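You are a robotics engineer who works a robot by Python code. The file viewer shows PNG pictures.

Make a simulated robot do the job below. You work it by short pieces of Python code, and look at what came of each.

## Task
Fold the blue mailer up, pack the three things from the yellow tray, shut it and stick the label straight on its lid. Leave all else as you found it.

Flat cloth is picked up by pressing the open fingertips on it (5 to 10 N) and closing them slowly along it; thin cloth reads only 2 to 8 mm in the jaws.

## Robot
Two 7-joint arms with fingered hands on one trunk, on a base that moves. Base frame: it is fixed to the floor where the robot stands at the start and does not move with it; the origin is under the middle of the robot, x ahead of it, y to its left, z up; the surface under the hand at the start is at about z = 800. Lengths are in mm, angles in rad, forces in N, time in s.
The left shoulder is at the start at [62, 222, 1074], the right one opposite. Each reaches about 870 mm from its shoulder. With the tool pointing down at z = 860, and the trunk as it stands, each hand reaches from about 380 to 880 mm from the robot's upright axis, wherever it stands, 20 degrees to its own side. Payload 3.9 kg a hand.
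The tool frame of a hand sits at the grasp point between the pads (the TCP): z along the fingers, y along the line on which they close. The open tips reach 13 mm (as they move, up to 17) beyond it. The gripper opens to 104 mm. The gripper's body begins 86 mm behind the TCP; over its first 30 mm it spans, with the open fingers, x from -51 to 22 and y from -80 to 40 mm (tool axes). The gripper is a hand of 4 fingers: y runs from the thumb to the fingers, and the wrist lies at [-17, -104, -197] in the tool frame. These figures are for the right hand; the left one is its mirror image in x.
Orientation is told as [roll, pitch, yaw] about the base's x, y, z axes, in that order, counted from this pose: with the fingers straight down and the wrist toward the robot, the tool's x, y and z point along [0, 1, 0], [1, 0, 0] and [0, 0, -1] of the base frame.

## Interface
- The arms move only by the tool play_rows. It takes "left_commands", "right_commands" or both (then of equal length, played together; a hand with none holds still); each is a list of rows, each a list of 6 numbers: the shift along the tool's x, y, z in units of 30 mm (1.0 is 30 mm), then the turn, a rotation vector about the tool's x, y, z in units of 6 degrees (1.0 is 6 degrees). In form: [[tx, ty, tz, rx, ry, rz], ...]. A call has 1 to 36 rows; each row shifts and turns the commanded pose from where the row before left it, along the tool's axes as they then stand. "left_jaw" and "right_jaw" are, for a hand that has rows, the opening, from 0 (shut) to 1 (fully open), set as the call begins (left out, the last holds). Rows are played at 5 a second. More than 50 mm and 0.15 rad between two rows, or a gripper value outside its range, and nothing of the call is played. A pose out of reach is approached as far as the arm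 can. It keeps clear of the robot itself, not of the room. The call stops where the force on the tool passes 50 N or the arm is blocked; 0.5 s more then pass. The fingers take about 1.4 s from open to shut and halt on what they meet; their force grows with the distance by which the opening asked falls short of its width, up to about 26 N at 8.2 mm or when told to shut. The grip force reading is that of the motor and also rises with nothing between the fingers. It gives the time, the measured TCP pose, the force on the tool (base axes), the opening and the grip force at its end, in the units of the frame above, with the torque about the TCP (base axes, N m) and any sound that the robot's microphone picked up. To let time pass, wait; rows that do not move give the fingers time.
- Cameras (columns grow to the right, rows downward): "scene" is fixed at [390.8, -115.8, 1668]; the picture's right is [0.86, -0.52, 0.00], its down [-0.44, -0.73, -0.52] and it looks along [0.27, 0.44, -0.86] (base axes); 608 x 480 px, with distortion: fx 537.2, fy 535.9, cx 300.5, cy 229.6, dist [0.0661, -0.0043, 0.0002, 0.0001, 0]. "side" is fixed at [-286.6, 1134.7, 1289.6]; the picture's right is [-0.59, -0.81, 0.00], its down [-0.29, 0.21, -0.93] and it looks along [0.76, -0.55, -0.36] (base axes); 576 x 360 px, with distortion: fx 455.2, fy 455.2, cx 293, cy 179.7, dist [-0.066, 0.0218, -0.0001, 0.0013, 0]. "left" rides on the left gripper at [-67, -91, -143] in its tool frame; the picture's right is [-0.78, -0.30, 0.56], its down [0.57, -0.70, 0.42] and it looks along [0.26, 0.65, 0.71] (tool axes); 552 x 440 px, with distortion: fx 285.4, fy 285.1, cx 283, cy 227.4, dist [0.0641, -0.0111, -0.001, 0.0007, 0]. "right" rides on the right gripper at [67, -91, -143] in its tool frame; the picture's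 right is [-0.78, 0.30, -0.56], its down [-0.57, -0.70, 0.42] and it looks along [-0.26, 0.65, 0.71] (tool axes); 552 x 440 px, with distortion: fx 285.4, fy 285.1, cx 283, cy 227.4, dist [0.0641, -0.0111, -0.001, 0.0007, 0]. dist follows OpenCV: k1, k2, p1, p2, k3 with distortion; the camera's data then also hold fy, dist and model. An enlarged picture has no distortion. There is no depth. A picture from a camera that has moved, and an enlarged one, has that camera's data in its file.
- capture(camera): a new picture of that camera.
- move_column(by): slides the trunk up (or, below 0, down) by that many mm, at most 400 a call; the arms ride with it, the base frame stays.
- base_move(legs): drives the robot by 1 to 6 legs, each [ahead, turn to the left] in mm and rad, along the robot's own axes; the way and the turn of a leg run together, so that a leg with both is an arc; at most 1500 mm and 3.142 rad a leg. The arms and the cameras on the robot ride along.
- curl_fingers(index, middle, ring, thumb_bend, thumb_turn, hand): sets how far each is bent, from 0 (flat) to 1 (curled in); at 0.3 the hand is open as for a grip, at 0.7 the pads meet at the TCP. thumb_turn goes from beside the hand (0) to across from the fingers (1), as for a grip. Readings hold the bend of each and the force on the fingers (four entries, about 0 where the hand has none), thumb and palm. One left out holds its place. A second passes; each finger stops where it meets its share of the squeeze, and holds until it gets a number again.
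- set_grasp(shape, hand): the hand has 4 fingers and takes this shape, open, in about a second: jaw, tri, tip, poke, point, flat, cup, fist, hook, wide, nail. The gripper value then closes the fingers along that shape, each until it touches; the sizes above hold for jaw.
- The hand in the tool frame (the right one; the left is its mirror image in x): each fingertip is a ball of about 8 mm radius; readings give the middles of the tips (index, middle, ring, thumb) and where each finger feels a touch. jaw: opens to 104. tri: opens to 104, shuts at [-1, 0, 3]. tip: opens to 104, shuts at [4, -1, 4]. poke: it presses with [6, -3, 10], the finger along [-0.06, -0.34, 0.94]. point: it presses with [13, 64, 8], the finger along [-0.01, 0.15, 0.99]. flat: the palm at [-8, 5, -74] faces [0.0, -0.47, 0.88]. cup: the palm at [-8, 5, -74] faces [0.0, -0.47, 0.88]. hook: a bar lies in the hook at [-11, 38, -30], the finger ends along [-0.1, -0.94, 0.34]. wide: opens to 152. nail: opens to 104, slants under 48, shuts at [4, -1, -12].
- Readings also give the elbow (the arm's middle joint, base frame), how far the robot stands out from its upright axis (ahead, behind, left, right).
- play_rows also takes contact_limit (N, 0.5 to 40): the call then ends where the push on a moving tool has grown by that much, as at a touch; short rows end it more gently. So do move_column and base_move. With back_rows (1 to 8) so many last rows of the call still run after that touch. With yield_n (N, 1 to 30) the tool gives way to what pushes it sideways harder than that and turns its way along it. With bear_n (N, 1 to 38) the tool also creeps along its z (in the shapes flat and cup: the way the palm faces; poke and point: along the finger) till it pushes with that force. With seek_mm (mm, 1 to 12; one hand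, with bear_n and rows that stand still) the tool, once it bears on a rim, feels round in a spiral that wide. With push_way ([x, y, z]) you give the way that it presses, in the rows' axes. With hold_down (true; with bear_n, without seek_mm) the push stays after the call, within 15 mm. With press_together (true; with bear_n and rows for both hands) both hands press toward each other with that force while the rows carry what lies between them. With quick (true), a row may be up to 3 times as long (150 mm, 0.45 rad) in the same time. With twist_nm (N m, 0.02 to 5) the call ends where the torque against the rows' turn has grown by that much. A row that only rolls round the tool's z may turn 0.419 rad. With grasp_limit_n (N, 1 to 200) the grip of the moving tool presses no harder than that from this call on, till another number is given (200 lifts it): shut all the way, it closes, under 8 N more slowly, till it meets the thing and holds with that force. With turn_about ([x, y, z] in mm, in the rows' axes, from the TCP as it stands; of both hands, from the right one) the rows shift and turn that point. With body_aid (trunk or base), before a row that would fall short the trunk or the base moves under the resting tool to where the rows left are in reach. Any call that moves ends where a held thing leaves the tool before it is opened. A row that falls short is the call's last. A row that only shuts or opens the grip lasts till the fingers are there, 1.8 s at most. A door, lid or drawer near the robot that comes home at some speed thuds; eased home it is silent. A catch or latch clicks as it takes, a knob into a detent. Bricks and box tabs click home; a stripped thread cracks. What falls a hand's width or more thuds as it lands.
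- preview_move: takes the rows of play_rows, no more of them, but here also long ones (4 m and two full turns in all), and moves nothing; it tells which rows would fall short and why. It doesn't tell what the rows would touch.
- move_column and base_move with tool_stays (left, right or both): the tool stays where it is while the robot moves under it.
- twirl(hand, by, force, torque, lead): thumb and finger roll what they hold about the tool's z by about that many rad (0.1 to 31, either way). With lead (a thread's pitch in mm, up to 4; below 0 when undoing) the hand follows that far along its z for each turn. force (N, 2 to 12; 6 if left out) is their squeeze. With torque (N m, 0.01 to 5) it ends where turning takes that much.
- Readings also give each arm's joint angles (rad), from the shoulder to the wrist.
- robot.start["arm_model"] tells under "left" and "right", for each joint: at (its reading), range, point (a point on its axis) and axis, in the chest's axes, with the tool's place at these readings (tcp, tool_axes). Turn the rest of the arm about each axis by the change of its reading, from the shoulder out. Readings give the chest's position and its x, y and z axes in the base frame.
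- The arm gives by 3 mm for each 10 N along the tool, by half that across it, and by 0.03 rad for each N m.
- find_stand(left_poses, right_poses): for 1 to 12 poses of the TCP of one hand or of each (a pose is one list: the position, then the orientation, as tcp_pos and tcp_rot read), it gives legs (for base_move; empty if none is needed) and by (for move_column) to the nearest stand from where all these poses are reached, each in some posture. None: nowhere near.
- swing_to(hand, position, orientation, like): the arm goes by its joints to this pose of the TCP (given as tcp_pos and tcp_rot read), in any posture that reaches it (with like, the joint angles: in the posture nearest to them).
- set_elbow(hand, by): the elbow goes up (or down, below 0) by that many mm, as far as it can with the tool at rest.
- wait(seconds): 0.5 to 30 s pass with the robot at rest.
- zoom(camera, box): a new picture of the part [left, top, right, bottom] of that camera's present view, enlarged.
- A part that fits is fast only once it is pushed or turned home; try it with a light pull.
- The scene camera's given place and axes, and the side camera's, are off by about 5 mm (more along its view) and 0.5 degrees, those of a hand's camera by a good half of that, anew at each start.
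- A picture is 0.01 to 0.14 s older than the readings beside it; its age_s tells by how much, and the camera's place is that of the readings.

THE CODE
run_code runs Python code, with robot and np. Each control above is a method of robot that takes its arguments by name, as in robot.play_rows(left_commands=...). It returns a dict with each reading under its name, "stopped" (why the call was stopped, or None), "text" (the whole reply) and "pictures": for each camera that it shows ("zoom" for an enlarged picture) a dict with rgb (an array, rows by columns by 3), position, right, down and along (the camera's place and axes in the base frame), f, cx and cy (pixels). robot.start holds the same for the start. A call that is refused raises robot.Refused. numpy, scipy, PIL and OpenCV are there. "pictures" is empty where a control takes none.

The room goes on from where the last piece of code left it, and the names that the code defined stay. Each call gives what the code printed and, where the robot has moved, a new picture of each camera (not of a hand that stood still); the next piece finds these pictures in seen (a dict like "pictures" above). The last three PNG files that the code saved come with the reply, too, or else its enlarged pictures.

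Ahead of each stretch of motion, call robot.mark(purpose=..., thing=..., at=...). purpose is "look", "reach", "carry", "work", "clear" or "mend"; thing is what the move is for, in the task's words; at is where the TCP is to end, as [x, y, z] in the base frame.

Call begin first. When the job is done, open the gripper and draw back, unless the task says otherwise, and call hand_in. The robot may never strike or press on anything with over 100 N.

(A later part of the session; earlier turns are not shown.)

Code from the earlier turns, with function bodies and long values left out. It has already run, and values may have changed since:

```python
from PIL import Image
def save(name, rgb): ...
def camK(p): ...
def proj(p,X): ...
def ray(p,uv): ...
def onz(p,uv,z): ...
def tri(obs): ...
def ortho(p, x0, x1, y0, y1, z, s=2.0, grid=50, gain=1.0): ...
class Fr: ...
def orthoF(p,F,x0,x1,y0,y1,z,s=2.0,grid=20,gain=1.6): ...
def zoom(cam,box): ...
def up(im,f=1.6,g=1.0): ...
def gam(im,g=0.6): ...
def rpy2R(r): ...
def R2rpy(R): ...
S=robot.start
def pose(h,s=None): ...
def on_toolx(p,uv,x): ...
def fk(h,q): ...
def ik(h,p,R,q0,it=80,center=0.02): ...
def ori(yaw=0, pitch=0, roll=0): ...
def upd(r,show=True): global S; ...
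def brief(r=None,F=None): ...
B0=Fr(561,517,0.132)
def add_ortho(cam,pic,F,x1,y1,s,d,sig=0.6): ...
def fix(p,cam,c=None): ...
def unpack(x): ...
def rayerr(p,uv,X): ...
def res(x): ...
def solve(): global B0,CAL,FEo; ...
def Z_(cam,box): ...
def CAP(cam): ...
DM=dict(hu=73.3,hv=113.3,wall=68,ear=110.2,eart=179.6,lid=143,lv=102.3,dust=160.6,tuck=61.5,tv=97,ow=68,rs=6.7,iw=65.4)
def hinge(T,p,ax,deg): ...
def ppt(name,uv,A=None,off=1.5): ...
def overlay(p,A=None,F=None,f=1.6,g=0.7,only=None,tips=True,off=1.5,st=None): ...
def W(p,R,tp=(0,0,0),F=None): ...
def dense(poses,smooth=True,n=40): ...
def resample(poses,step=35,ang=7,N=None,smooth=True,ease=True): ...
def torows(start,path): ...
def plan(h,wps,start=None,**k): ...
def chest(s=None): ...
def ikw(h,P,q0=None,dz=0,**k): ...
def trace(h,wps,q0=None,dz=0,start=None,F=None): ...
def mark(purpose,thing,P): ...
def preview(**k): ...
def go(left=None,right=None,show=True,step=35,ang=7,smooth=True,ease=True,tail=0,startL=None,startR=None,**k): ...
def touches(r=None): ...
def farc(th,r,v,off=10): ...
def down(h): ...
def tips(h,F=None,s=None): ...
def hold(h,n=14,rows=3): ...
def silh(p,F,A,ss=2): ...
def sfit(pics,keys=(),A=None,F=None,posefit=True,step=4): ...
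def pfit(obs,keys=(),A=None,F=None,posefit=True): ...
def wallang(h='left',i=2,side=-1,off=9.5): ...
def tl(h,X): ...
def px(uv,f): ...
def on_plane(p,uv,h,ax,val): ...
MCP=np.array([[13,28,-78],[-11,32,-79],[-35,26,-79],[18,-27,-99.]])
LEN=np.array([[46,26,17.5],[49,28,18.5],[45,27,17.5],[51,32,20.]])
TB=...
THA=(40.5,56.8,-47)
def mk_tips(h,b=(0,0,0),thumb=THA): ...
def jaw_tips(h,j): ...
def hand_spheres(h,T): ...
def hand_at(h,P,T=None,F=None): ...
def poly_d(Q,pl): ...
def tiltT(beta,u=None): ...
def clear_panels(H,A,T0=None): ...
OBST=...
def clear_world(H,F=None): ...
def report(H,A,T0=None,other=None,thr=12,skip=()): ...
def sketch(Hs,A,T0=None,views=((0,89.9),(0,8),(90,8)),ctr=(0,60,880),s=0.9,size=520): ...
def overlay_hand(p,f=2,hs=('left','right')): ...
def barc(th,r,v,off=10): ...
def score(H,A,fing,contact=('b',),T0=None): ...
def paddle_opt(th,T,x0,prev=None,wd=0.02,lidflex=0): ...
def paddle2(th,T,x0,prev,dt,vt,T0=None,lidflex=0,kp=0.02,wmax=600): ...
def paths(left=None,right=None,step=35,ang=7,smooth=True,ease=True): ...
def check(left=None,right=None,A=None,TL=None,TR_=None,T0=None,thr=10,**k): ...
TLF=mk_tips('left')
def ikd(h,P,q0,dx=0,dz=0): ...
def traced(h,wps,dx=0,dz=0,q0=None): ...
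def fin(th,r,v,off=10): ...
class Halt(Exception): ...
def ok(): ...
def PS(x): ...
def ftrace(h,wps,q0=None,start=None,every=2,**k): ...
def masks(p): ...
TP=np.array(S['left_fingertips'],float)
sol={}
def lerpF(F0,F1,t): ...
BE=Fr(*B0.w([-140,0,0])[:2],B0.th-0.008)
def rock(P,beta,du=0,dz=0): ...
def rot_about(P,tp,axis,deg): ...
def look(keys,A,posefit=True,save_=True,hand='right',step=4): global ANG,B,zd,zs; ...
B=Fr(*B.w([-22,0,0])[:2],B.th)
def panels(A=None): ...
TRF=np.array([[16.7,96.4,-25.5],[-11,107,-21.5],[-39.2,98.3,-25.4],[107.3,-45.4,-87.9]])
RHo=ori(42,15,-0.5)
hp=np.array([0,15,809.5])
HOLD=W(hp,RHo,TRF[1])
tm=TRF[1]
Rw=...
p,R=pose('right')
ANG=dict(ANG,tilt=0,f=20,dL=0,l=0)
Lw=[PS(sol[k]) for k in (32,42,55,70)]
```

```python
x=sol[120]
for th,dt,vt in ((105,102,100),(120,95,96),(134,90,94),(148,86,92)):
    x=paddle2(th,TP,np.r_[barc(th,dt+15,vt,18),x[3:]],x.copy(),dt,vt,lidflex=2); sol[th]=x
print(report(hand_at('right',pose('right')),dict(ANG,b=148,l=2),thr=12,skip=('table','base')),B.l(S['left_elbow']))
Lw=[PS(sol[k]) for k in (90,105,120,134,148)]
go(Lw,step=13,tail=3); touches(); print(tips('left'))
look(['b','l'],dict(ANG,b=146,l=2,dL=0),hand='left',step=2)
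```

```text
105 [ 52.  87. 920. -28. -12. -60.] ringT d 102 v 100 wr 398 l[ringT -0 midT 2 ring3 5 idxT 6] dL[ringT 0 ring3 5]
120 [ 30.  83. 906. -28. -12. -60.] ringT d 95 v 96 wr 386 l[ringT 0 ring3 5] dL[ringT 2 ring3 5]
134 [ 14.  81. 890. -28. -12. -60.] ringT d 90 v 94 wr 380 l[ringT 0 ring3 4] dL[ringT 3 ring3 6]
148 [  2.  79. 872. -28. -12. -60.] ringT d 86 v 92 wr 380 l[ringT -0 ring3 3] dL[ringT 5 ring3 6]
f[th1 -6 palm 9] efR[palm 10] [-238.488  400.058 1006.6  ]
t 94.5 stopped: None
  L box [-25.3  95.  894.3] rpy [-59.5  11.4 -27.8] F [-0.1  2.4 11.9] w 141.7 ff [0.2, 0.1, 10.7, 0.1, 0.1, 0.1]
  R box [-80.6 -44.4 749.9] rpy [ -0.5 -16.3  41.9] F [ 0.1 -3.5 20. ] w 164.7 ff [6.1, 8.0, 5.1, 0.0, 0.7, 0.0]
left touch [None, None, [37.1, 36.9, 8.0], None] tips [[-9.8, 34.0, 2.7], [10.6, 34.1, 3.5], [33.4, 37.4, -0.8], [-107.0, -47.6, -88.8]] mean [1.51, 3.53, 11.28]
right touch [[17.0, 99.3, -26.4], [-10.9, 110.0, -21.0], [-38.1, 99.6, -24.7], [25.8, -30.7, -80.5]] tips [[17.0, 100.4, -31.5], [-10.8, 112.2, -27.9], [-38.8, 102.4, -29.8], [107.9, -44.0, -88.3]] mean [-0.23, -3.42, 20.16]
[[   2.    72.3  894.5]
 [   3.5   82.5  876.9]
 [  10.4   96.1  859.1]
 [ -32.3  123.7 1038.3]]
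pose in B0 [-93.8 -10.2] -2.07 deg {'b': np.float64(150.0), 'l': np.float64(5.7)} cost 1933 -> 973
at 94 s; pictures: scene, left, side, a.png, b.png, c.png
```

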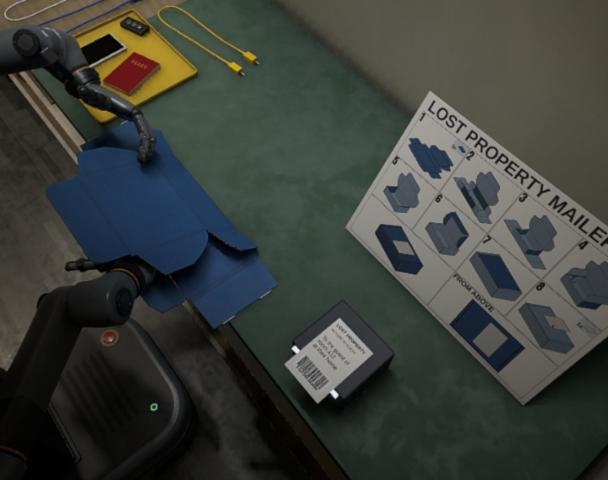

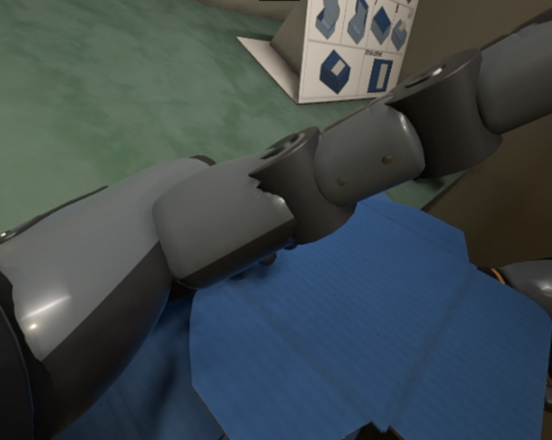

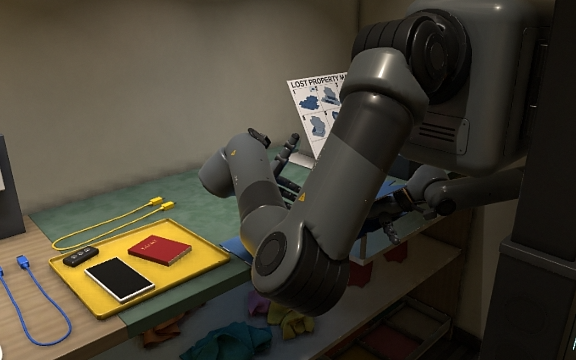

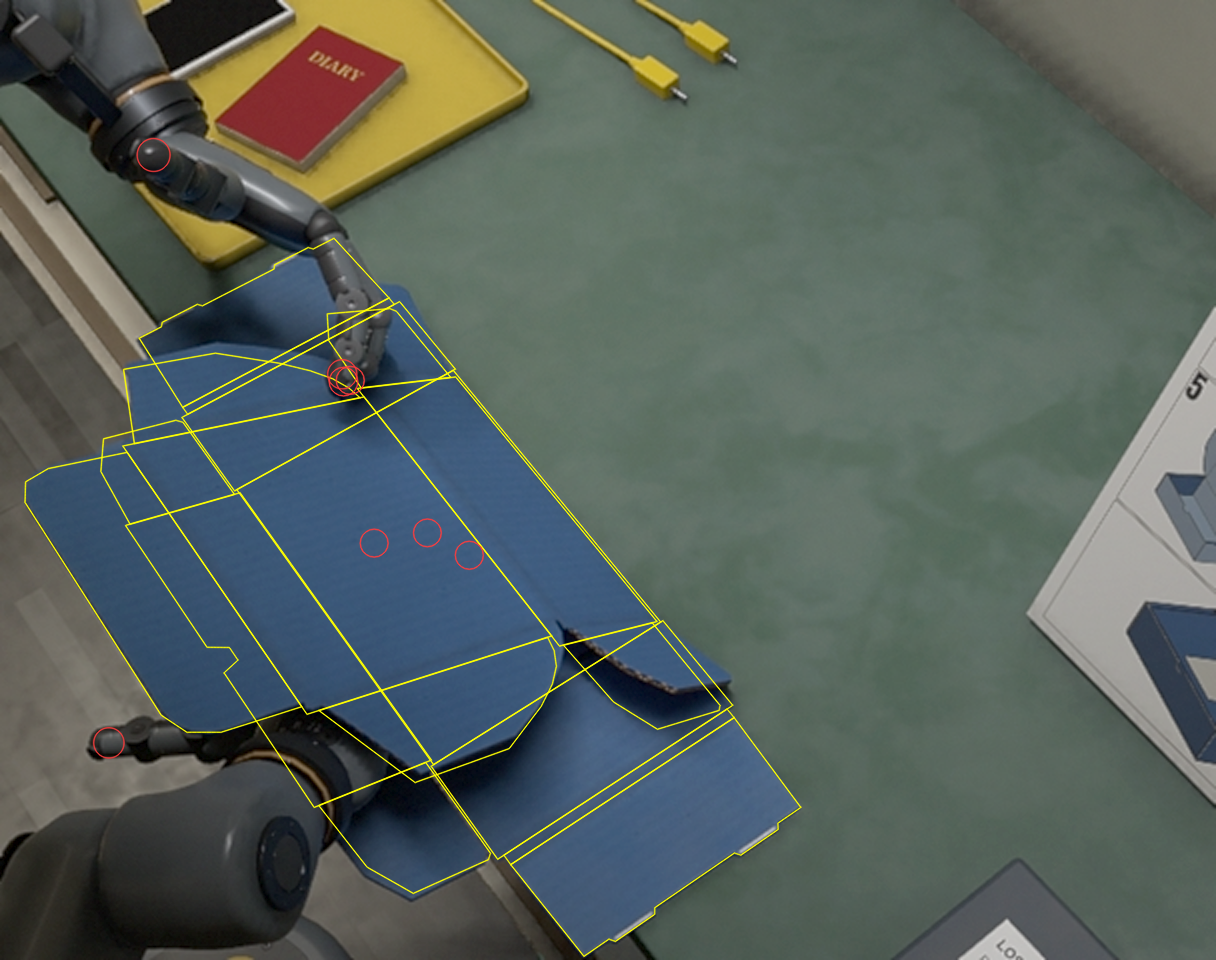

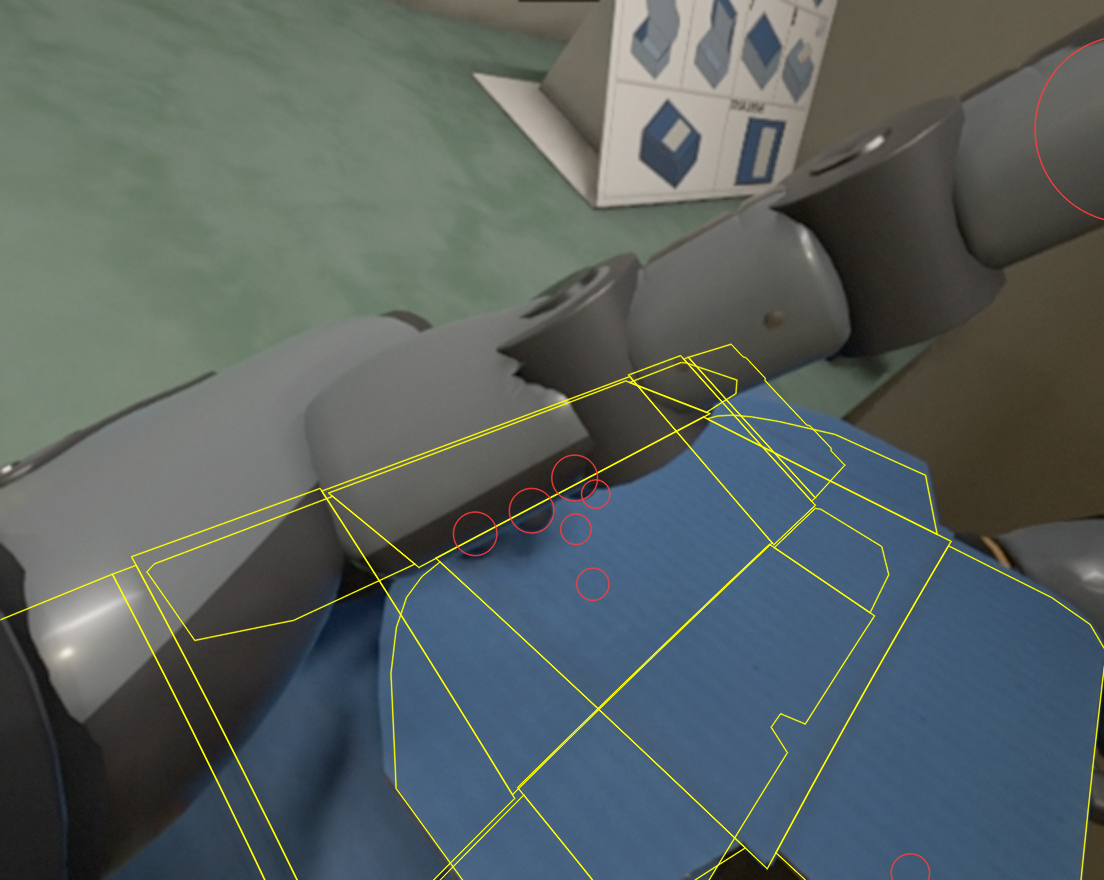

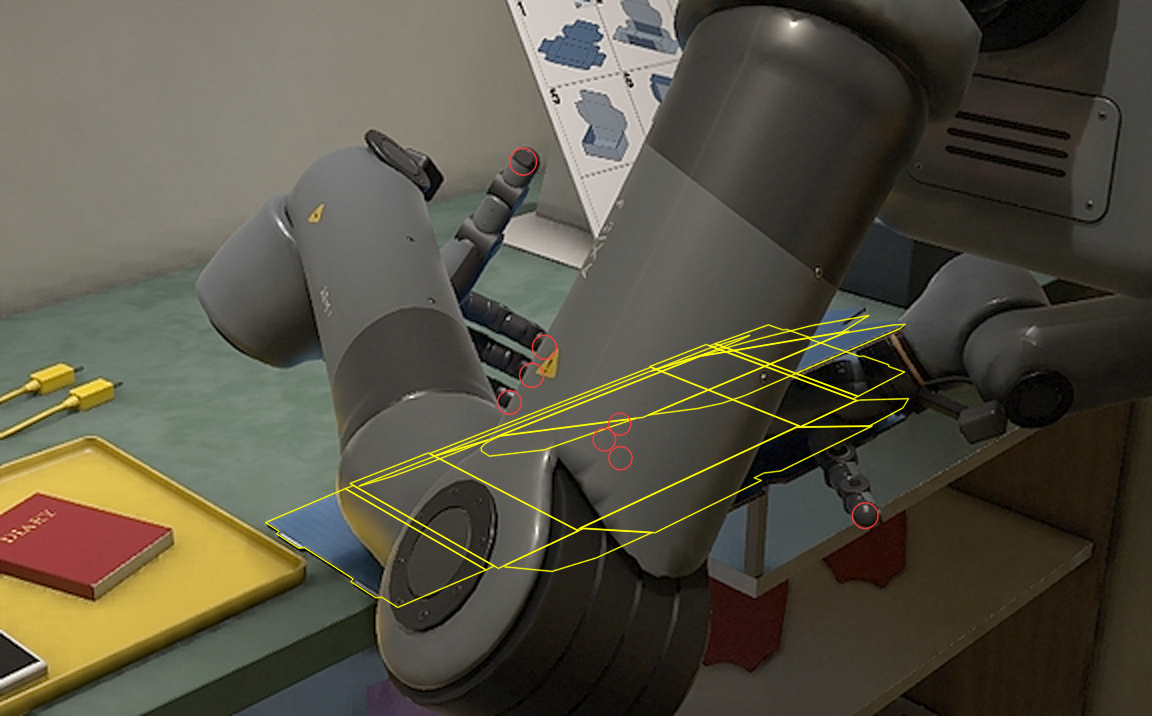

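```python
import inspect
print(DM)
print(ANG)
print(B.__dict__, B0.__dict__)
brief()
```

```text
{'hu': 73.3, 'hv': 113.3, 'wall': 68, 'ear': 110.2, 'eart': 179.6, 'lid': 143, 'lv': 102.3, 'dust': 160.6, 'tuck': 61.5, 'tv': 97, 'ow': 68, 'rs': 6.7, 'iw': 65.4}
{'f': 20, 'b': np.float64(149.98269956255757), 'l': np.float64(5.69358528824245), 't': 0, 'efL': 0, 'efR': 0, 'ebL': 0, 'ebR': 0, 'dL': 0, 'dR': 0, 'oL': 0, 'oR': 0, 'rL': 0, 'rR': 0, 'iL': 0, 'iR': 0, 'tilt': 0}
{'o': array([469.69 , 492.395,   0.   ]), 'th': np.float64(0.11222659946626043), 'R': array([[ 0.994, -0.112,  0.   ],
       [ 0.112,  0.994,  0.   ],
       [ 0.   ,  0.   ,  1.   ]])} {'o': array([560.945, 516.355,   0.   ]), 'th': np.float64(0.1484050694605714), 'R': array([[ 0.989, -0.148,  0.   ],
       [ 0.148,  0.989,  0.   ],
       [ 0.   ,  0.   ,  1.   ]])}
t 94.5 stopped: None
  L box [-27.3  95.5 894.3] rpy [-59.5  11.4 -27.6] F [-0.1  2.4 11.9] w 141.7 ff [0.2, 0.1, 10.7, 0.1, 0.1, 0.1]
  R box [-82.1 -44.1 749.9] rpy [ -0.5 -16.3  42.1] F [ 0.1 -3.5 20. ] w 164.7 ff [6.1, 8.0, 5.1, 0.0, 0.7, 0.0]
at 94 s; pictures: none, as the robot has not moved
```

```python
a=CAP('scene'); b=CAP('side')
save('a.png',up(a['rgb'],2) if False else np.array(Image.fromarray(a['rgb']).resize((1216,960),Image.LANCZOS)))
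save('b.png',np.array(Image.fromarray(b['rgb']).resize((1152,720),Image.LANCZOS)))
print(proj(a,B.w([0,0,830])),proj(b,B.w([0,0,830])))
print({k:np.round(v) for k,v in sol.items()}); print(TP); print(TB, THA)
```

```text
[169.38 201.94] [322.638 208.838]
{90: array([ 85., 119., 894., -28., -12., -60.]), 70: array([125., 123., 894., -28., -12., -60.]), 55: array([160., 131., 889., -28., -12., -60.]), 42: array([189., 135., 874., -31., -14., -63.]), 32: array([211., 138., 858., -30., -15., -64.]), 24: array([221., 140., 841., -23., -23., -69.]), 105: array([ 52.,  87., 920., -28., -12., -60.]), 120: array([ 30.,  83., 906., -28., -12., -60.]), 132: array([ 25.,  80., 883., -28., -12., -60.]), 143: array([ 17.,  79., 871., -28., -12., -60.]), 134: array([ 14.,  81., 890., -28., -12., -60.]), 148: array([  2.,  79., 872., -28., -12., -60.])}
[[  -9.8   34.     3.7]
 [  10.6   34.1    3.5]
 [  32.2   34.4    1.6]
 [-107.   -47.6  -88.8]]
{0: [(0, (16, 94, -22)), (0.3, (12.5, 59, 3.2)), (0.63, (7.6, 17.4, 4.1)), (0.7, (7, 8, 4))], 1: [(0, (-10.6, 106, -19.4)), (0.3, (-11, 59.5, 4.2)), (0.63, (-10.8, 17.6, 4.1)), (0.7, (-11, 8, 4))], 2: [(0, (-39, 96.7, -23.7)), (0.3, (-34.6, 60, 0.3)), (0.62, (-31.7, 19, 1.3)), (0.7, (-30, 8, 0))]} (40.5, 56.8, -47)
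at 94 s; pictures: a.png, b.png
```

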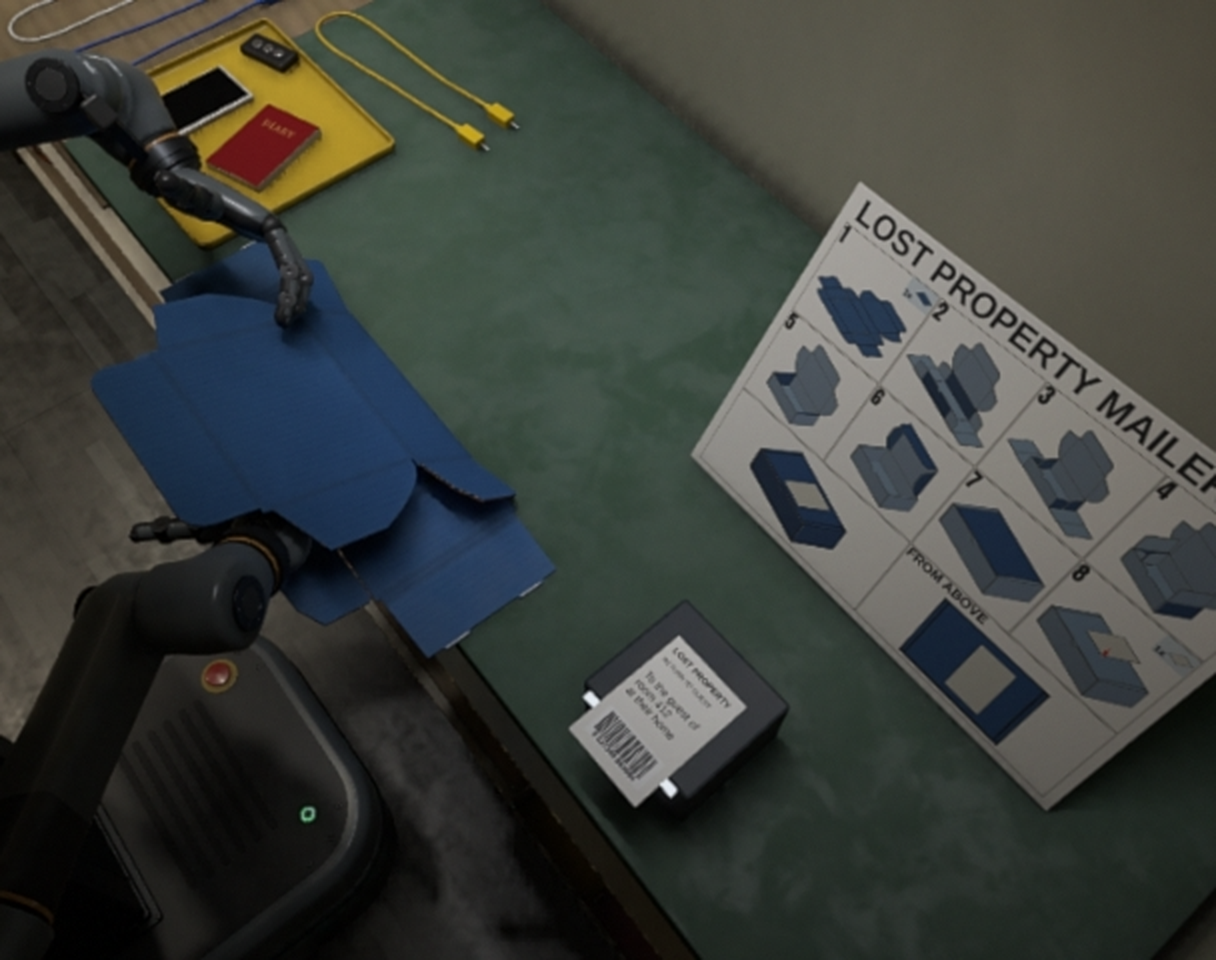

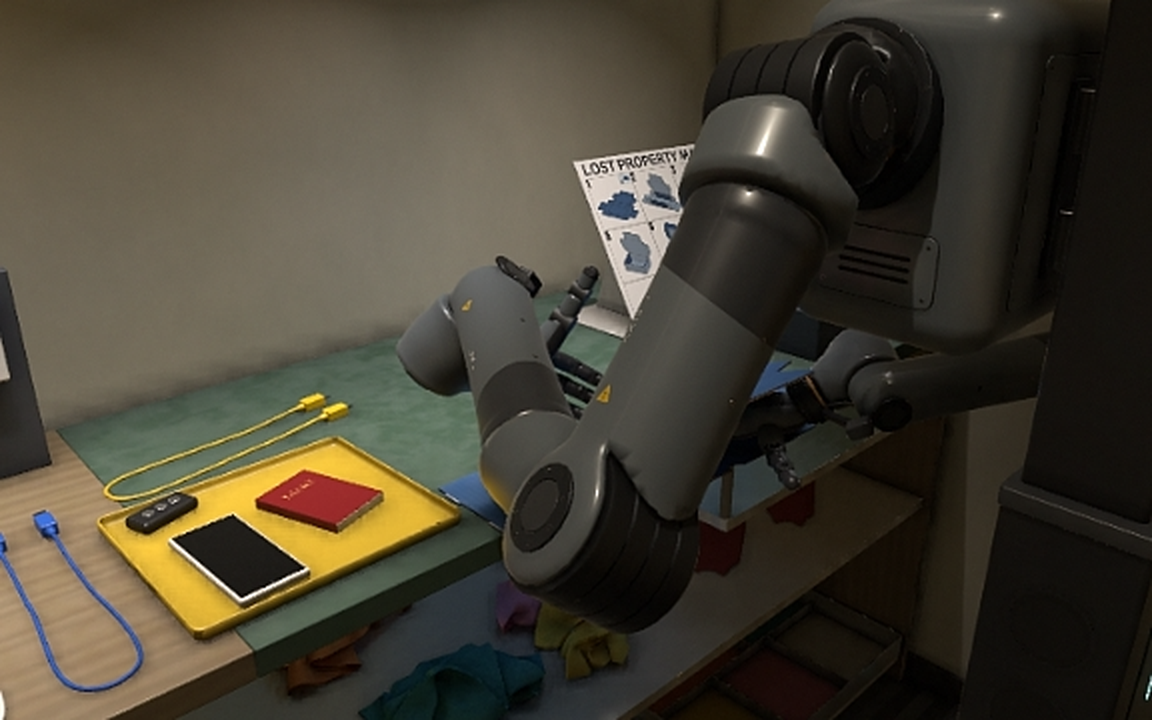

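```python
z=Z_('scene',[170,190,300,320]); save('a.png',gam(up(z['rgb'],1.6),0.6))
z2=Z_('scene',[70,100,200,230]); save('b.png',gam(up(z2['rgb'],1.6),0.6))
c=CAP('left'); save('c.png',gam(up(c['rgb'],2),0.6))
print(z['rgb'].shape)
```

```text
(480, 608, 3)
at 94 s; pictures: a.png, b.png, c.png
```

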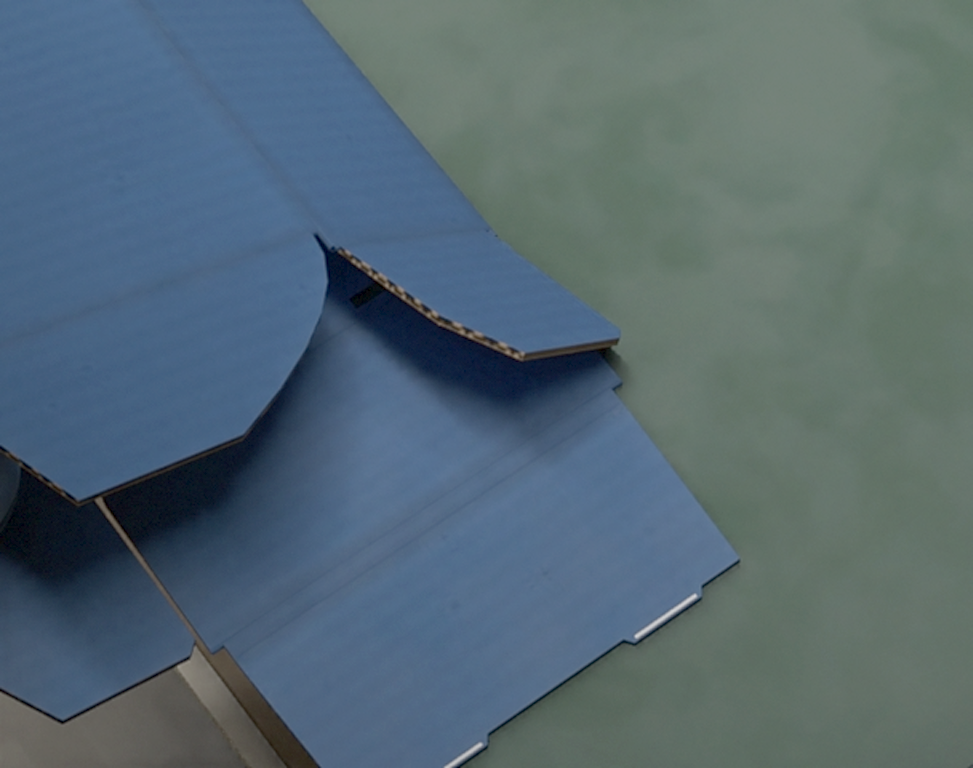

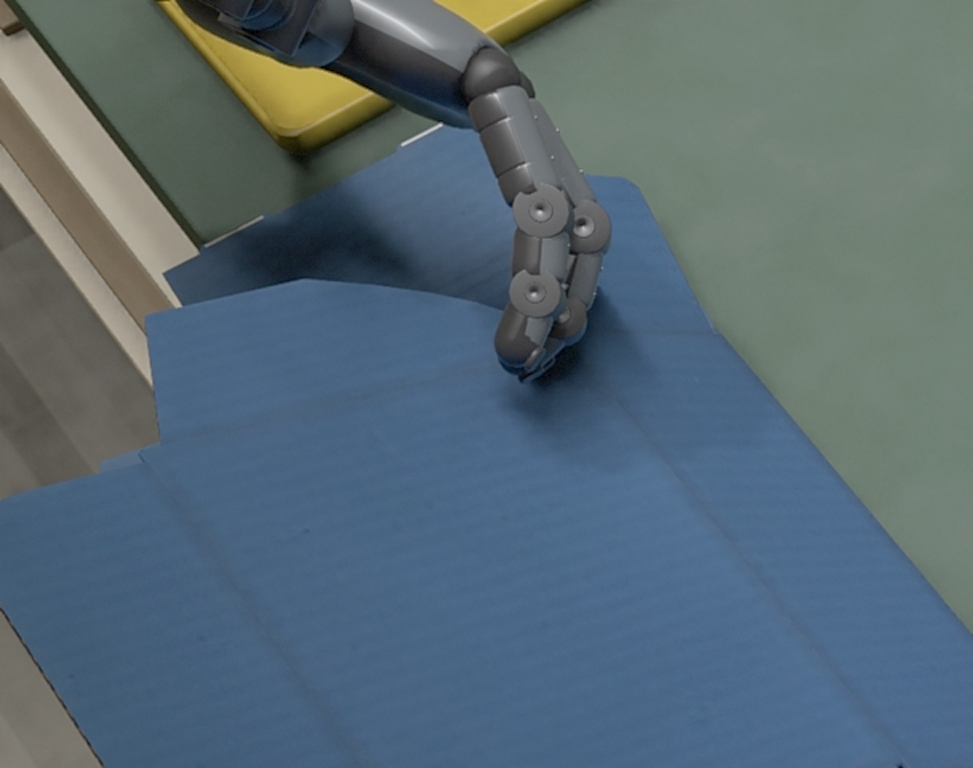

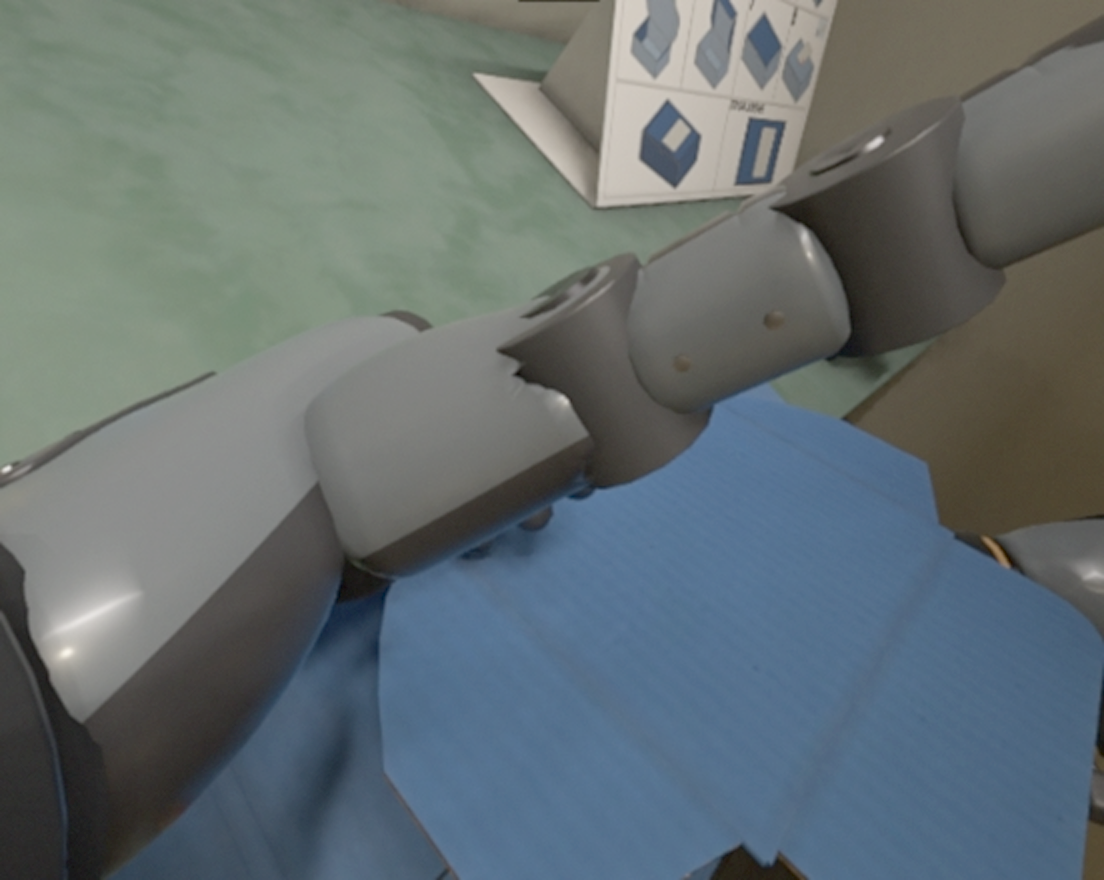

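```python
wps=[PS(sol[k]) for k in (134,120,105,90,70)]
mark('clear','blue mailer back wall',wps[-1])
go(left=wps,step=32,ang=7)
zs=Z_('scene',[60,45,380,330]); zd=Z_('side',[170,90,450,300])
save('a.png',overlay(zs,dict(b=90,l=0),f=2)); save('c.png',overlay(zd,dict(b=90,l=0),f=2))
```

```text
t 97.0 stopped: None
  L box [ 98.8 133.9 907. ] rpy [-60.5  12.6 -28.4] F [-0.1 -0.3  0.3] w 142.2 ff [0.0, 0.0, 0.1, 0.0, 0.0, 0.0]
  R box [-81.9 -44.  749.9] rpy [ -0.5 -16.3  42.1] F [-2.5 -3.5 20.3] w 165.1 ff [6.2, 8.0, 5.2, 0.1, 0.9, 0.0]
at 97 s; pictures: scene, left, side, a.png, c.png
```

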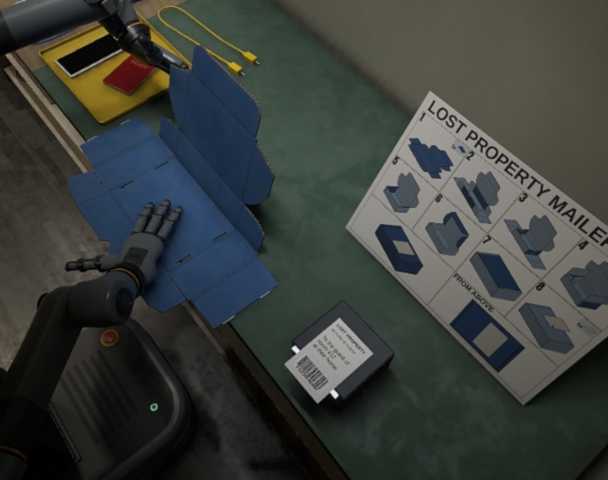

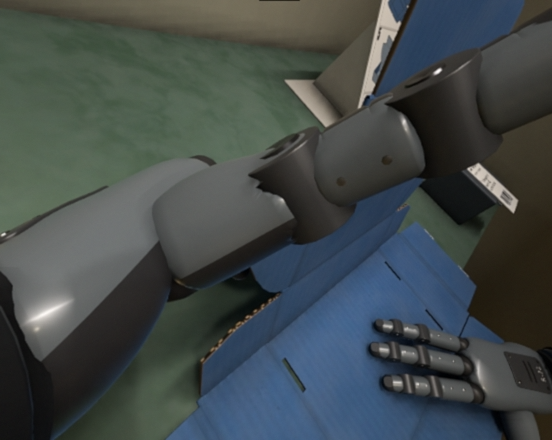

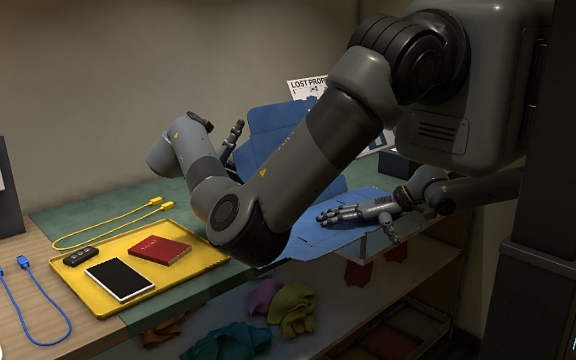

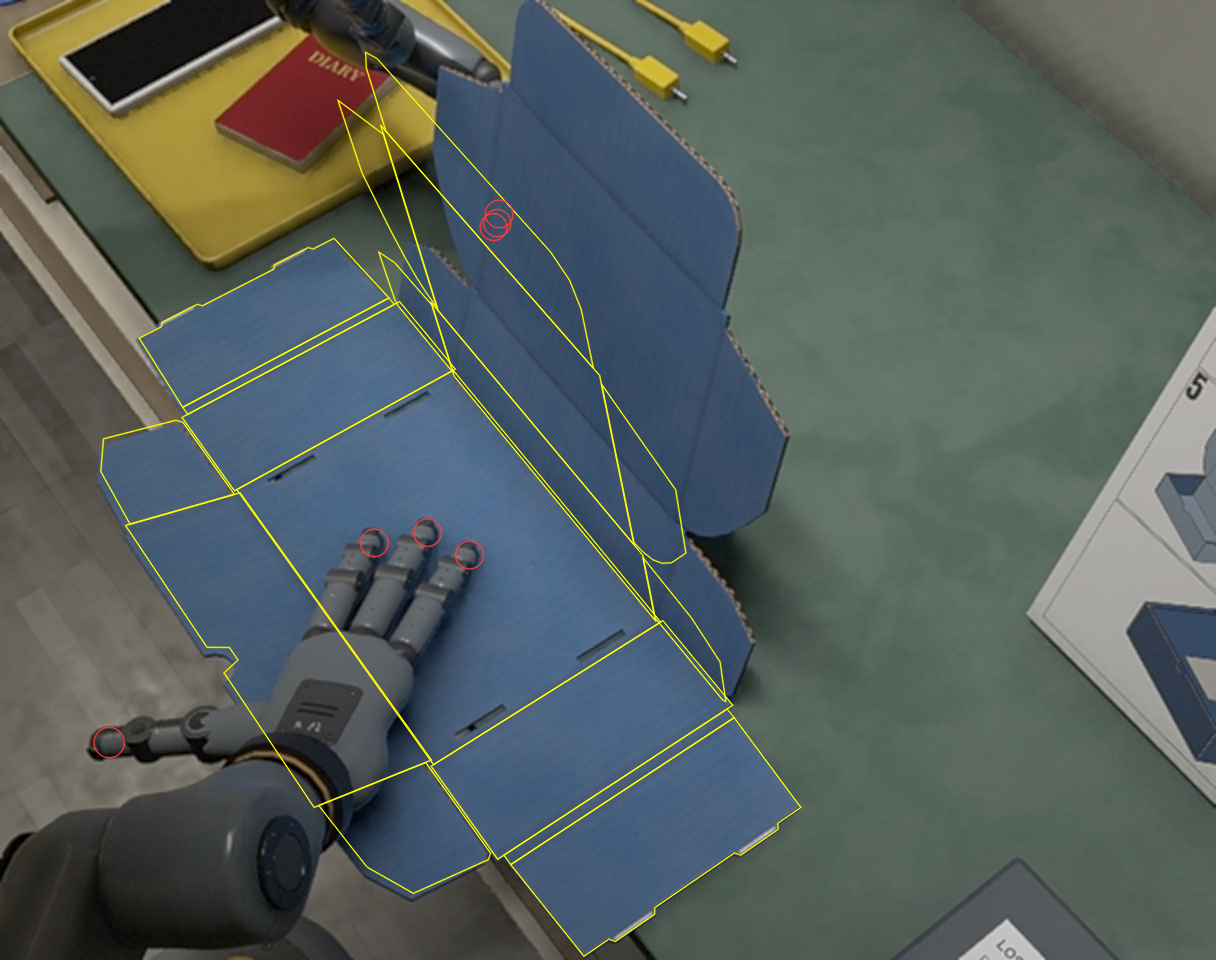

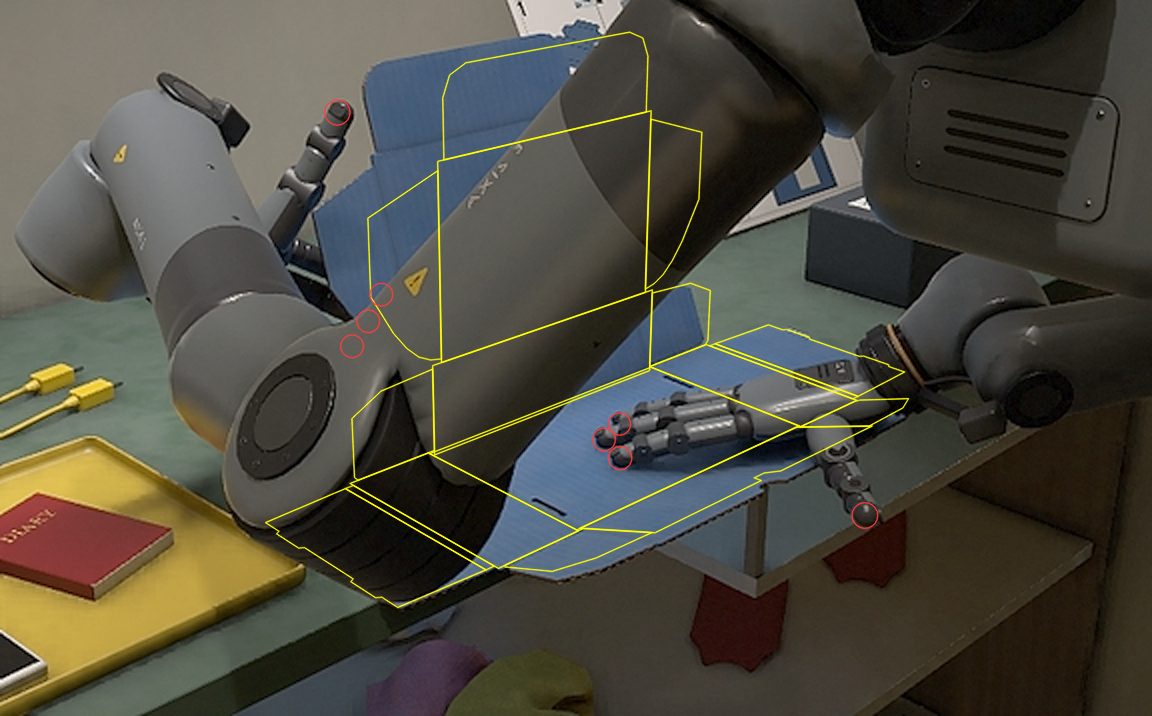

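```python
ANG.update(b=72,l=0,f=12)
look(['b','l','ebR','ebL','f'],ANG,hand='left')
```

```text
pose in B0 [-94.6  -9.4] -1.96 deg {'b': np.float64(68.7), 'l': np.float64(2.6), 'ebR': np.float64(-1.4), 'ebL': np.float64(-2.6), 'f': np.float64(17.0)} cost 970 -> 343
at 97 s; pictures: a.png, b.png, c.png
```

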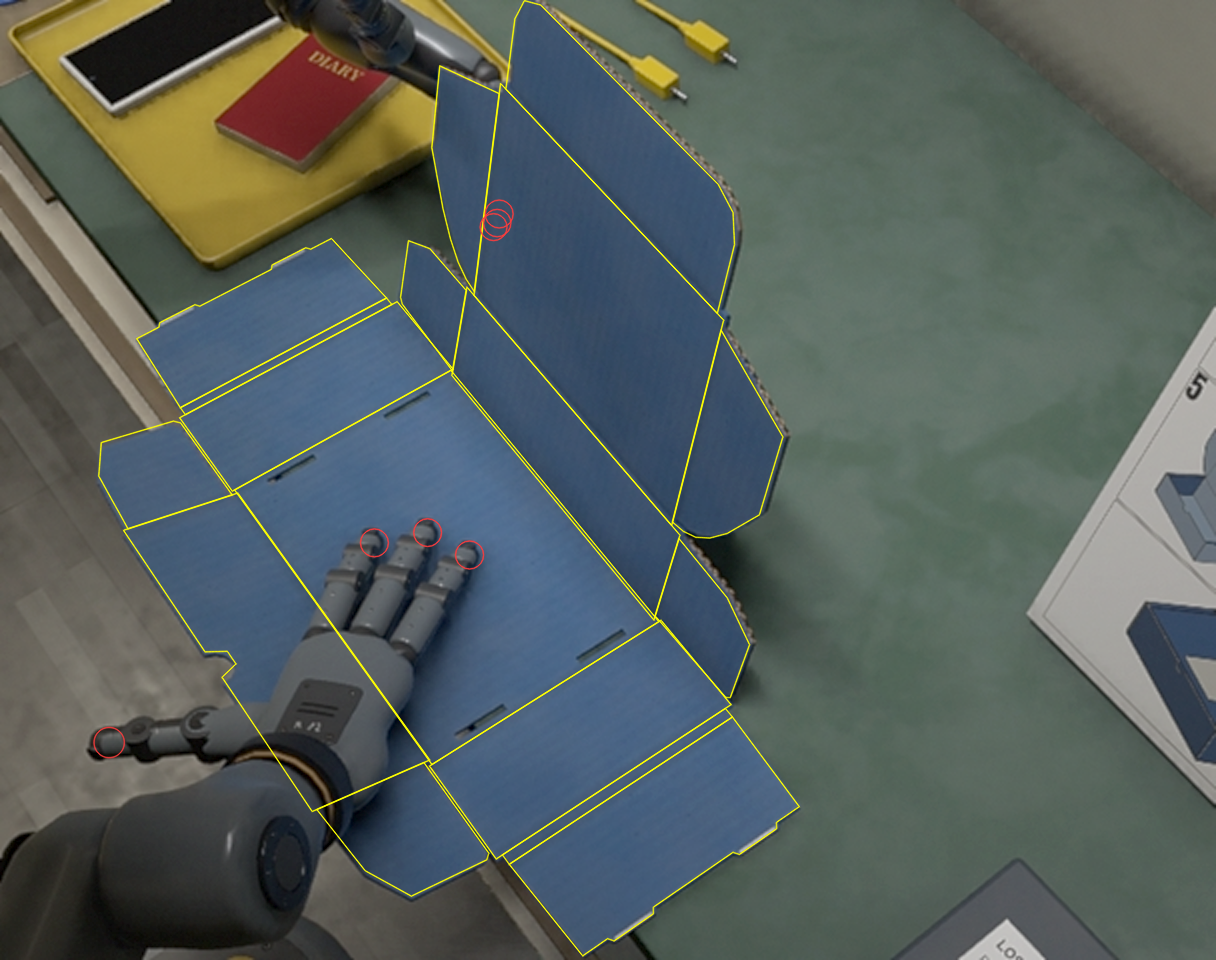

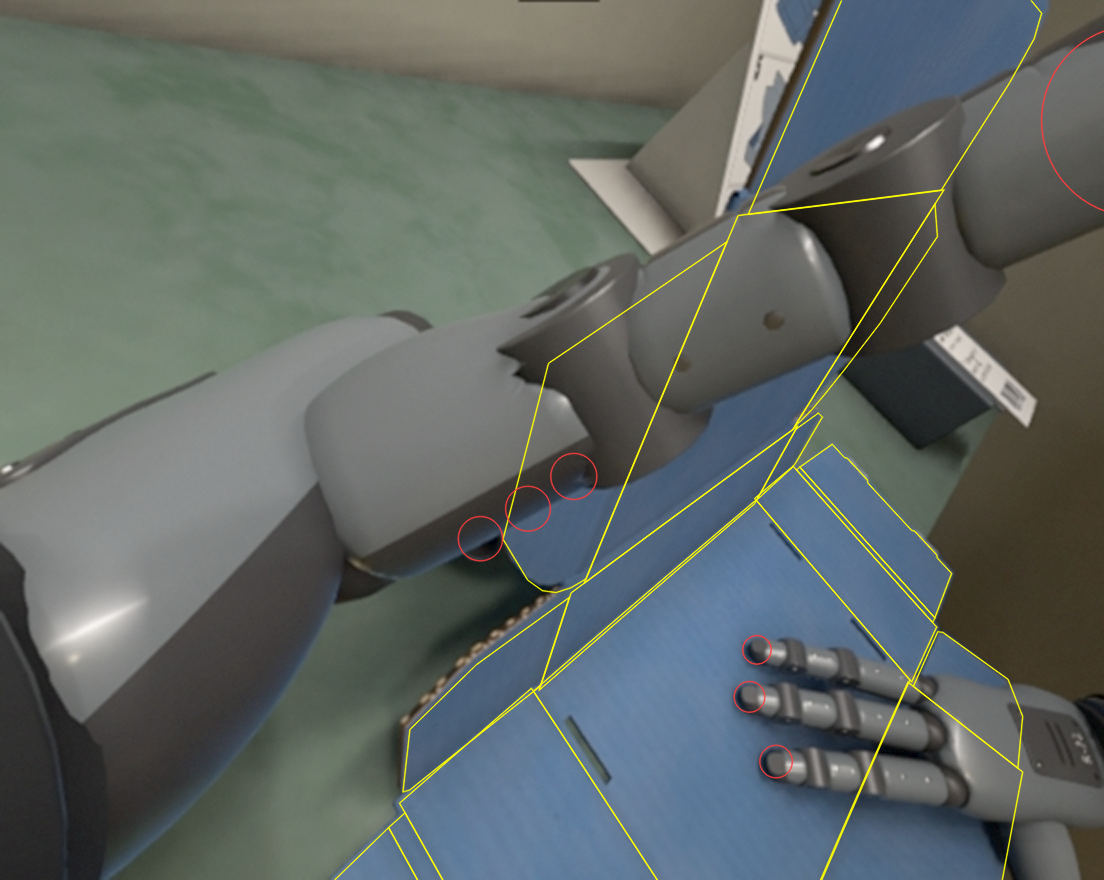

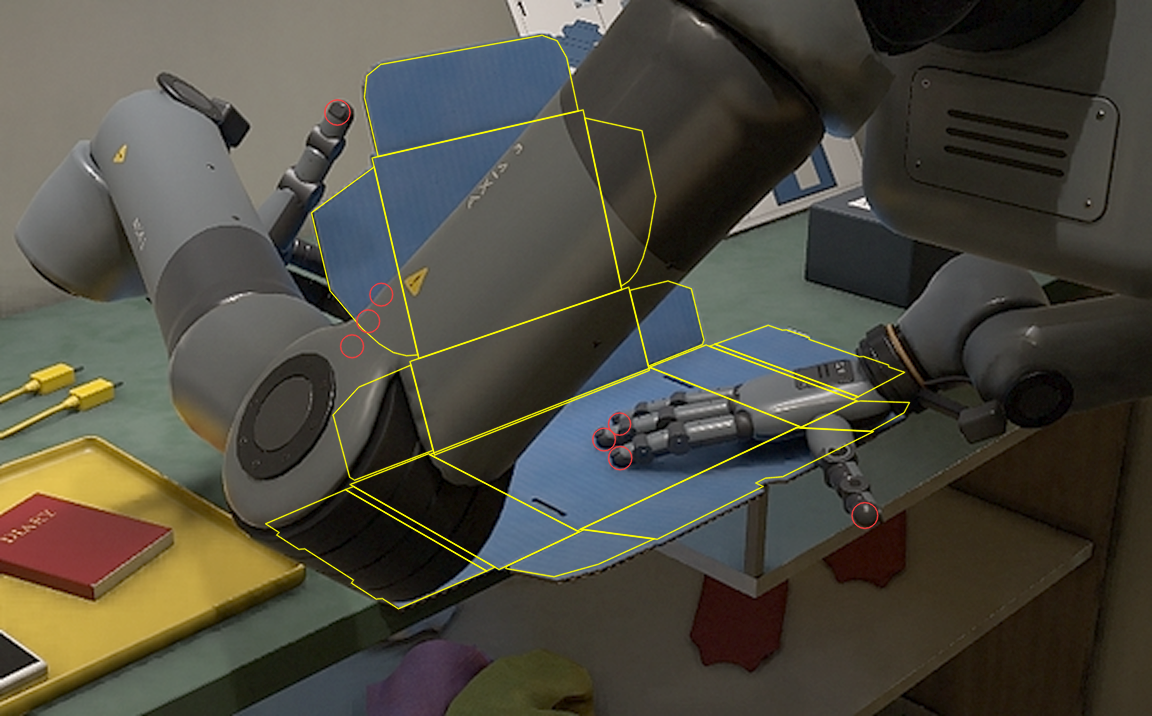

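```python
print(S['text'])
print(MCP,LEN)
print(TLF,TRF)
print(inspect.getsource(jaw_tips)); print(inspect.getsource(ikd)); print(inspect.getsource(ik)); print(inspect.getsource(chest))
print([ (j['range']) for j in robot.start['arm_model']['left']['joints']] if 'joints' in robot.start['arm_model']['left'] else robot.start['arm_model']['left'])
print(OBST, B.l(BE.o), np.degrees(BE.th-B.th))
```

```text
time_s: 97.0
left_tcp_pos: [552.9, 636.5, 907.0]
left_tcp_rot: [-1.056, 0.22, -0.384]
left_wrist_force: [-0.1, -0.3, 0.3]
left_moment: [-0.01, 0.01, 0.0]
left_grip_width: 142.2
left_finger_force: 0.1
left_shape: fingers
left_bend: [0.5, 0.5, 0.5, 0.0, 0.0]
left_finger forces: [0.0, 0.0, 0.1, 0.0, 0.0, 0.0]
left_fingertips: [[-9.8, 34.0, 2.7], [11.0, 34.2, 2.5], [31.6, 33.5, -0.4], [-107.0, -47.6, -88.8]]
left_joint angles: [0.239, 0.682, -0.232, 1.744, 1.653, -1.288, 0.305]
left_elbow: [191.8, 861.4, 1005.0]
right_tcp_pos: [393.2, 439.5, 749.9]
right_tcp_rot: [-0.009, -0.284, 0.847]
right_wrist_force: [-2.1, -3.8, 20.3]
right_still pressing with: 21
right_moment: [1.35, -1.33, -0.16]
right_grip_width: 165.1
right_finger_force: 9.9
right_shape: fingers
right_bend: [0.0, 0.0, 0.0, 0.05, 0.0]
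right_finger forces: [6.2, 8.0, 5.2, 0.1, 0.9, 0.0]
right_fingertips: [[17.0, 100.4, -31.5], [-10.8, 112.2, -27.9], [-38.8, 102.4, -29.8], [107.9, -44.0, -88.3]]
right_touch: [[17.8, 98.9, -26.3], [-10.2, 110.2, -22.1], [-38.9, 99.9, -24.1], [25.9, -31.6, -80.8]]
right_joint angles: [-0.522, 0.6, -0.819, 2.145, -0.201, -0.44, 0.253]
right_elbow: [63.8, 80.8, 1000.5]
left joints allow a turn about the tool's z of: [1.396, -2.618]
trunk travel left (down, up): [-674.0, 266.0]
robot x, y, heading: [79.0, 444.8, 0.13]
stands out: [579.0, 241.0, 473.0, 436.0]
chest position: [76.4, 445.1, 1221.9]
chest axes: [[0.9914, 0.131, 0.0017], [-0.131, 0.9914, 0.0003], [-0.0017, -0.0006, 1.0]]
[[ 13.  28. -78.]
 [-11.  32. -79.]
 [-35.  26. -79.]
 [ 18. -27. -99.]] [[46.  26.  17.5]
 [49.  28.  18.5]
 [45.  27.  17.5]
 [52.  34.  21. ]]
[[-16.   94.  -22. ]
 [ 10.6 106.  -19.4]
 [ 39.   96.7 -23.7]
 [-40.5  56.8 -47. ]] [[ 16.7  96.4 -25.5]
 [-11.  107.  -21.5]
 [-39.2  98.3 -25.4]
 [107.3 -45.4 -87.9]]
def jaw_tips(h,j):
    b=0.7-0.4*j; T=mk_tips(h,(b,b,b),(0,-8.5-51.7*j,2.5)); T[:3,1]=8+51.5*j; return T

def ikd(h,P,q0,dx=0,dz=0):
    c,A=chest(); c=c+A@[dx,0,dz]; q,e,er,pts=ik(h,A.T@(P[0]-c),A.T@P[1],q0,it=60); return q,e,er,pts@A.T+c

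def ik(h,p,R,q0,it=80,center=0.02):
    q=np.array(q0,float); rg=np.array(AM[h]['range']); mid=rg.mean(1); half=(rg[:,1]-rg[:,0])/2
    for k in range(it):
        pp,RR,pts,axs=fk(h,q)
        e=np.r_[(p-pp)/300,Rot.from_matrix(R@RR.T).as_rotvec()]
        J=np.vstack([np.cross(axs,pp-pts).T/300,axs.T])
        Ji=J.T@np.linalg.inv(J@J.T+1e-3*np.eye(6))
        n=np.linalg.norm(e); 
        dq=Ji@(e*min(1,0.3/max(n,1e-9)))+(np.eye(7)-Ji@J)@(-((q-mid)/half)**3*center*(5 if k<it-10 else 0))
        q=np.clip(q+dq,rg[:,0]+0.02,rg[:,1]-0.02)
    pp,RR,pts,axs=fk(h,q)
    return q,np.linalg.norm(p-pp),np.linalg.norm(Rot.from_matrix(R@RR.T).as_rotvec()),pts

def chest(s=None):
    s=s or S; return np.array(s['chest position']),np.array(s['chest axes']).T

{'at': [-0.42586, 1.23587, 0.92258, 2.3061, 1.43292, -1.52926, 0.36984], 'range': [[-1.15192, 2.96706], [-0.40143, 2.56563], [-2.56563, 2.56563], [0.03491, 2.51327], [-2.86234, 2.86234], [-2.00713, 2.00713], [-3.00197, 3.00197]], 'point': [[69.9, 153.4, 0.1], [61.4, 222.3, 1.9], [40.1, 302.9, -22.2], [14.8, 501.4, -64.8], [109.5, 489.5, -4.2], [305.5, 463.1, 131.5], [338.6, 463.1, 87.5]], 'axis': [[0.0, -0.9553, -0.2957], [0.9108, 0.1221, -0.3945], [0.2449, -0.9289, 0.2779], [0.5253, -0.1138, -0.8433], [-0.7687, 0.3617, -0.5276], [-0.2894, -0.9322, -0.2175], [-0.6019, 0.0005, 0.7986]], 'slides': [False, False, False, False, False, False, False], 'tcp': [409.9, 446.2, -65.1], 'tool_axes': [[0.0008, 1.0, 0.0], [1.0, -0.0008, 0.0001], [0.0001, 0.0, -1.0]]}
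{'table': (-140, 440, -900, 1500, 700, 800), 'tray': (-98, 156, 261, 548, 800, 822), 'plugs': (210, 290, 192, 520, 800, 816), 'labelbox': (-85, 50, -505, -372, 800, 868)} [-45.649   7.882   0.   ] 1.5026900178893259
at 97 s; pictures: none, as the robot has not moved
```

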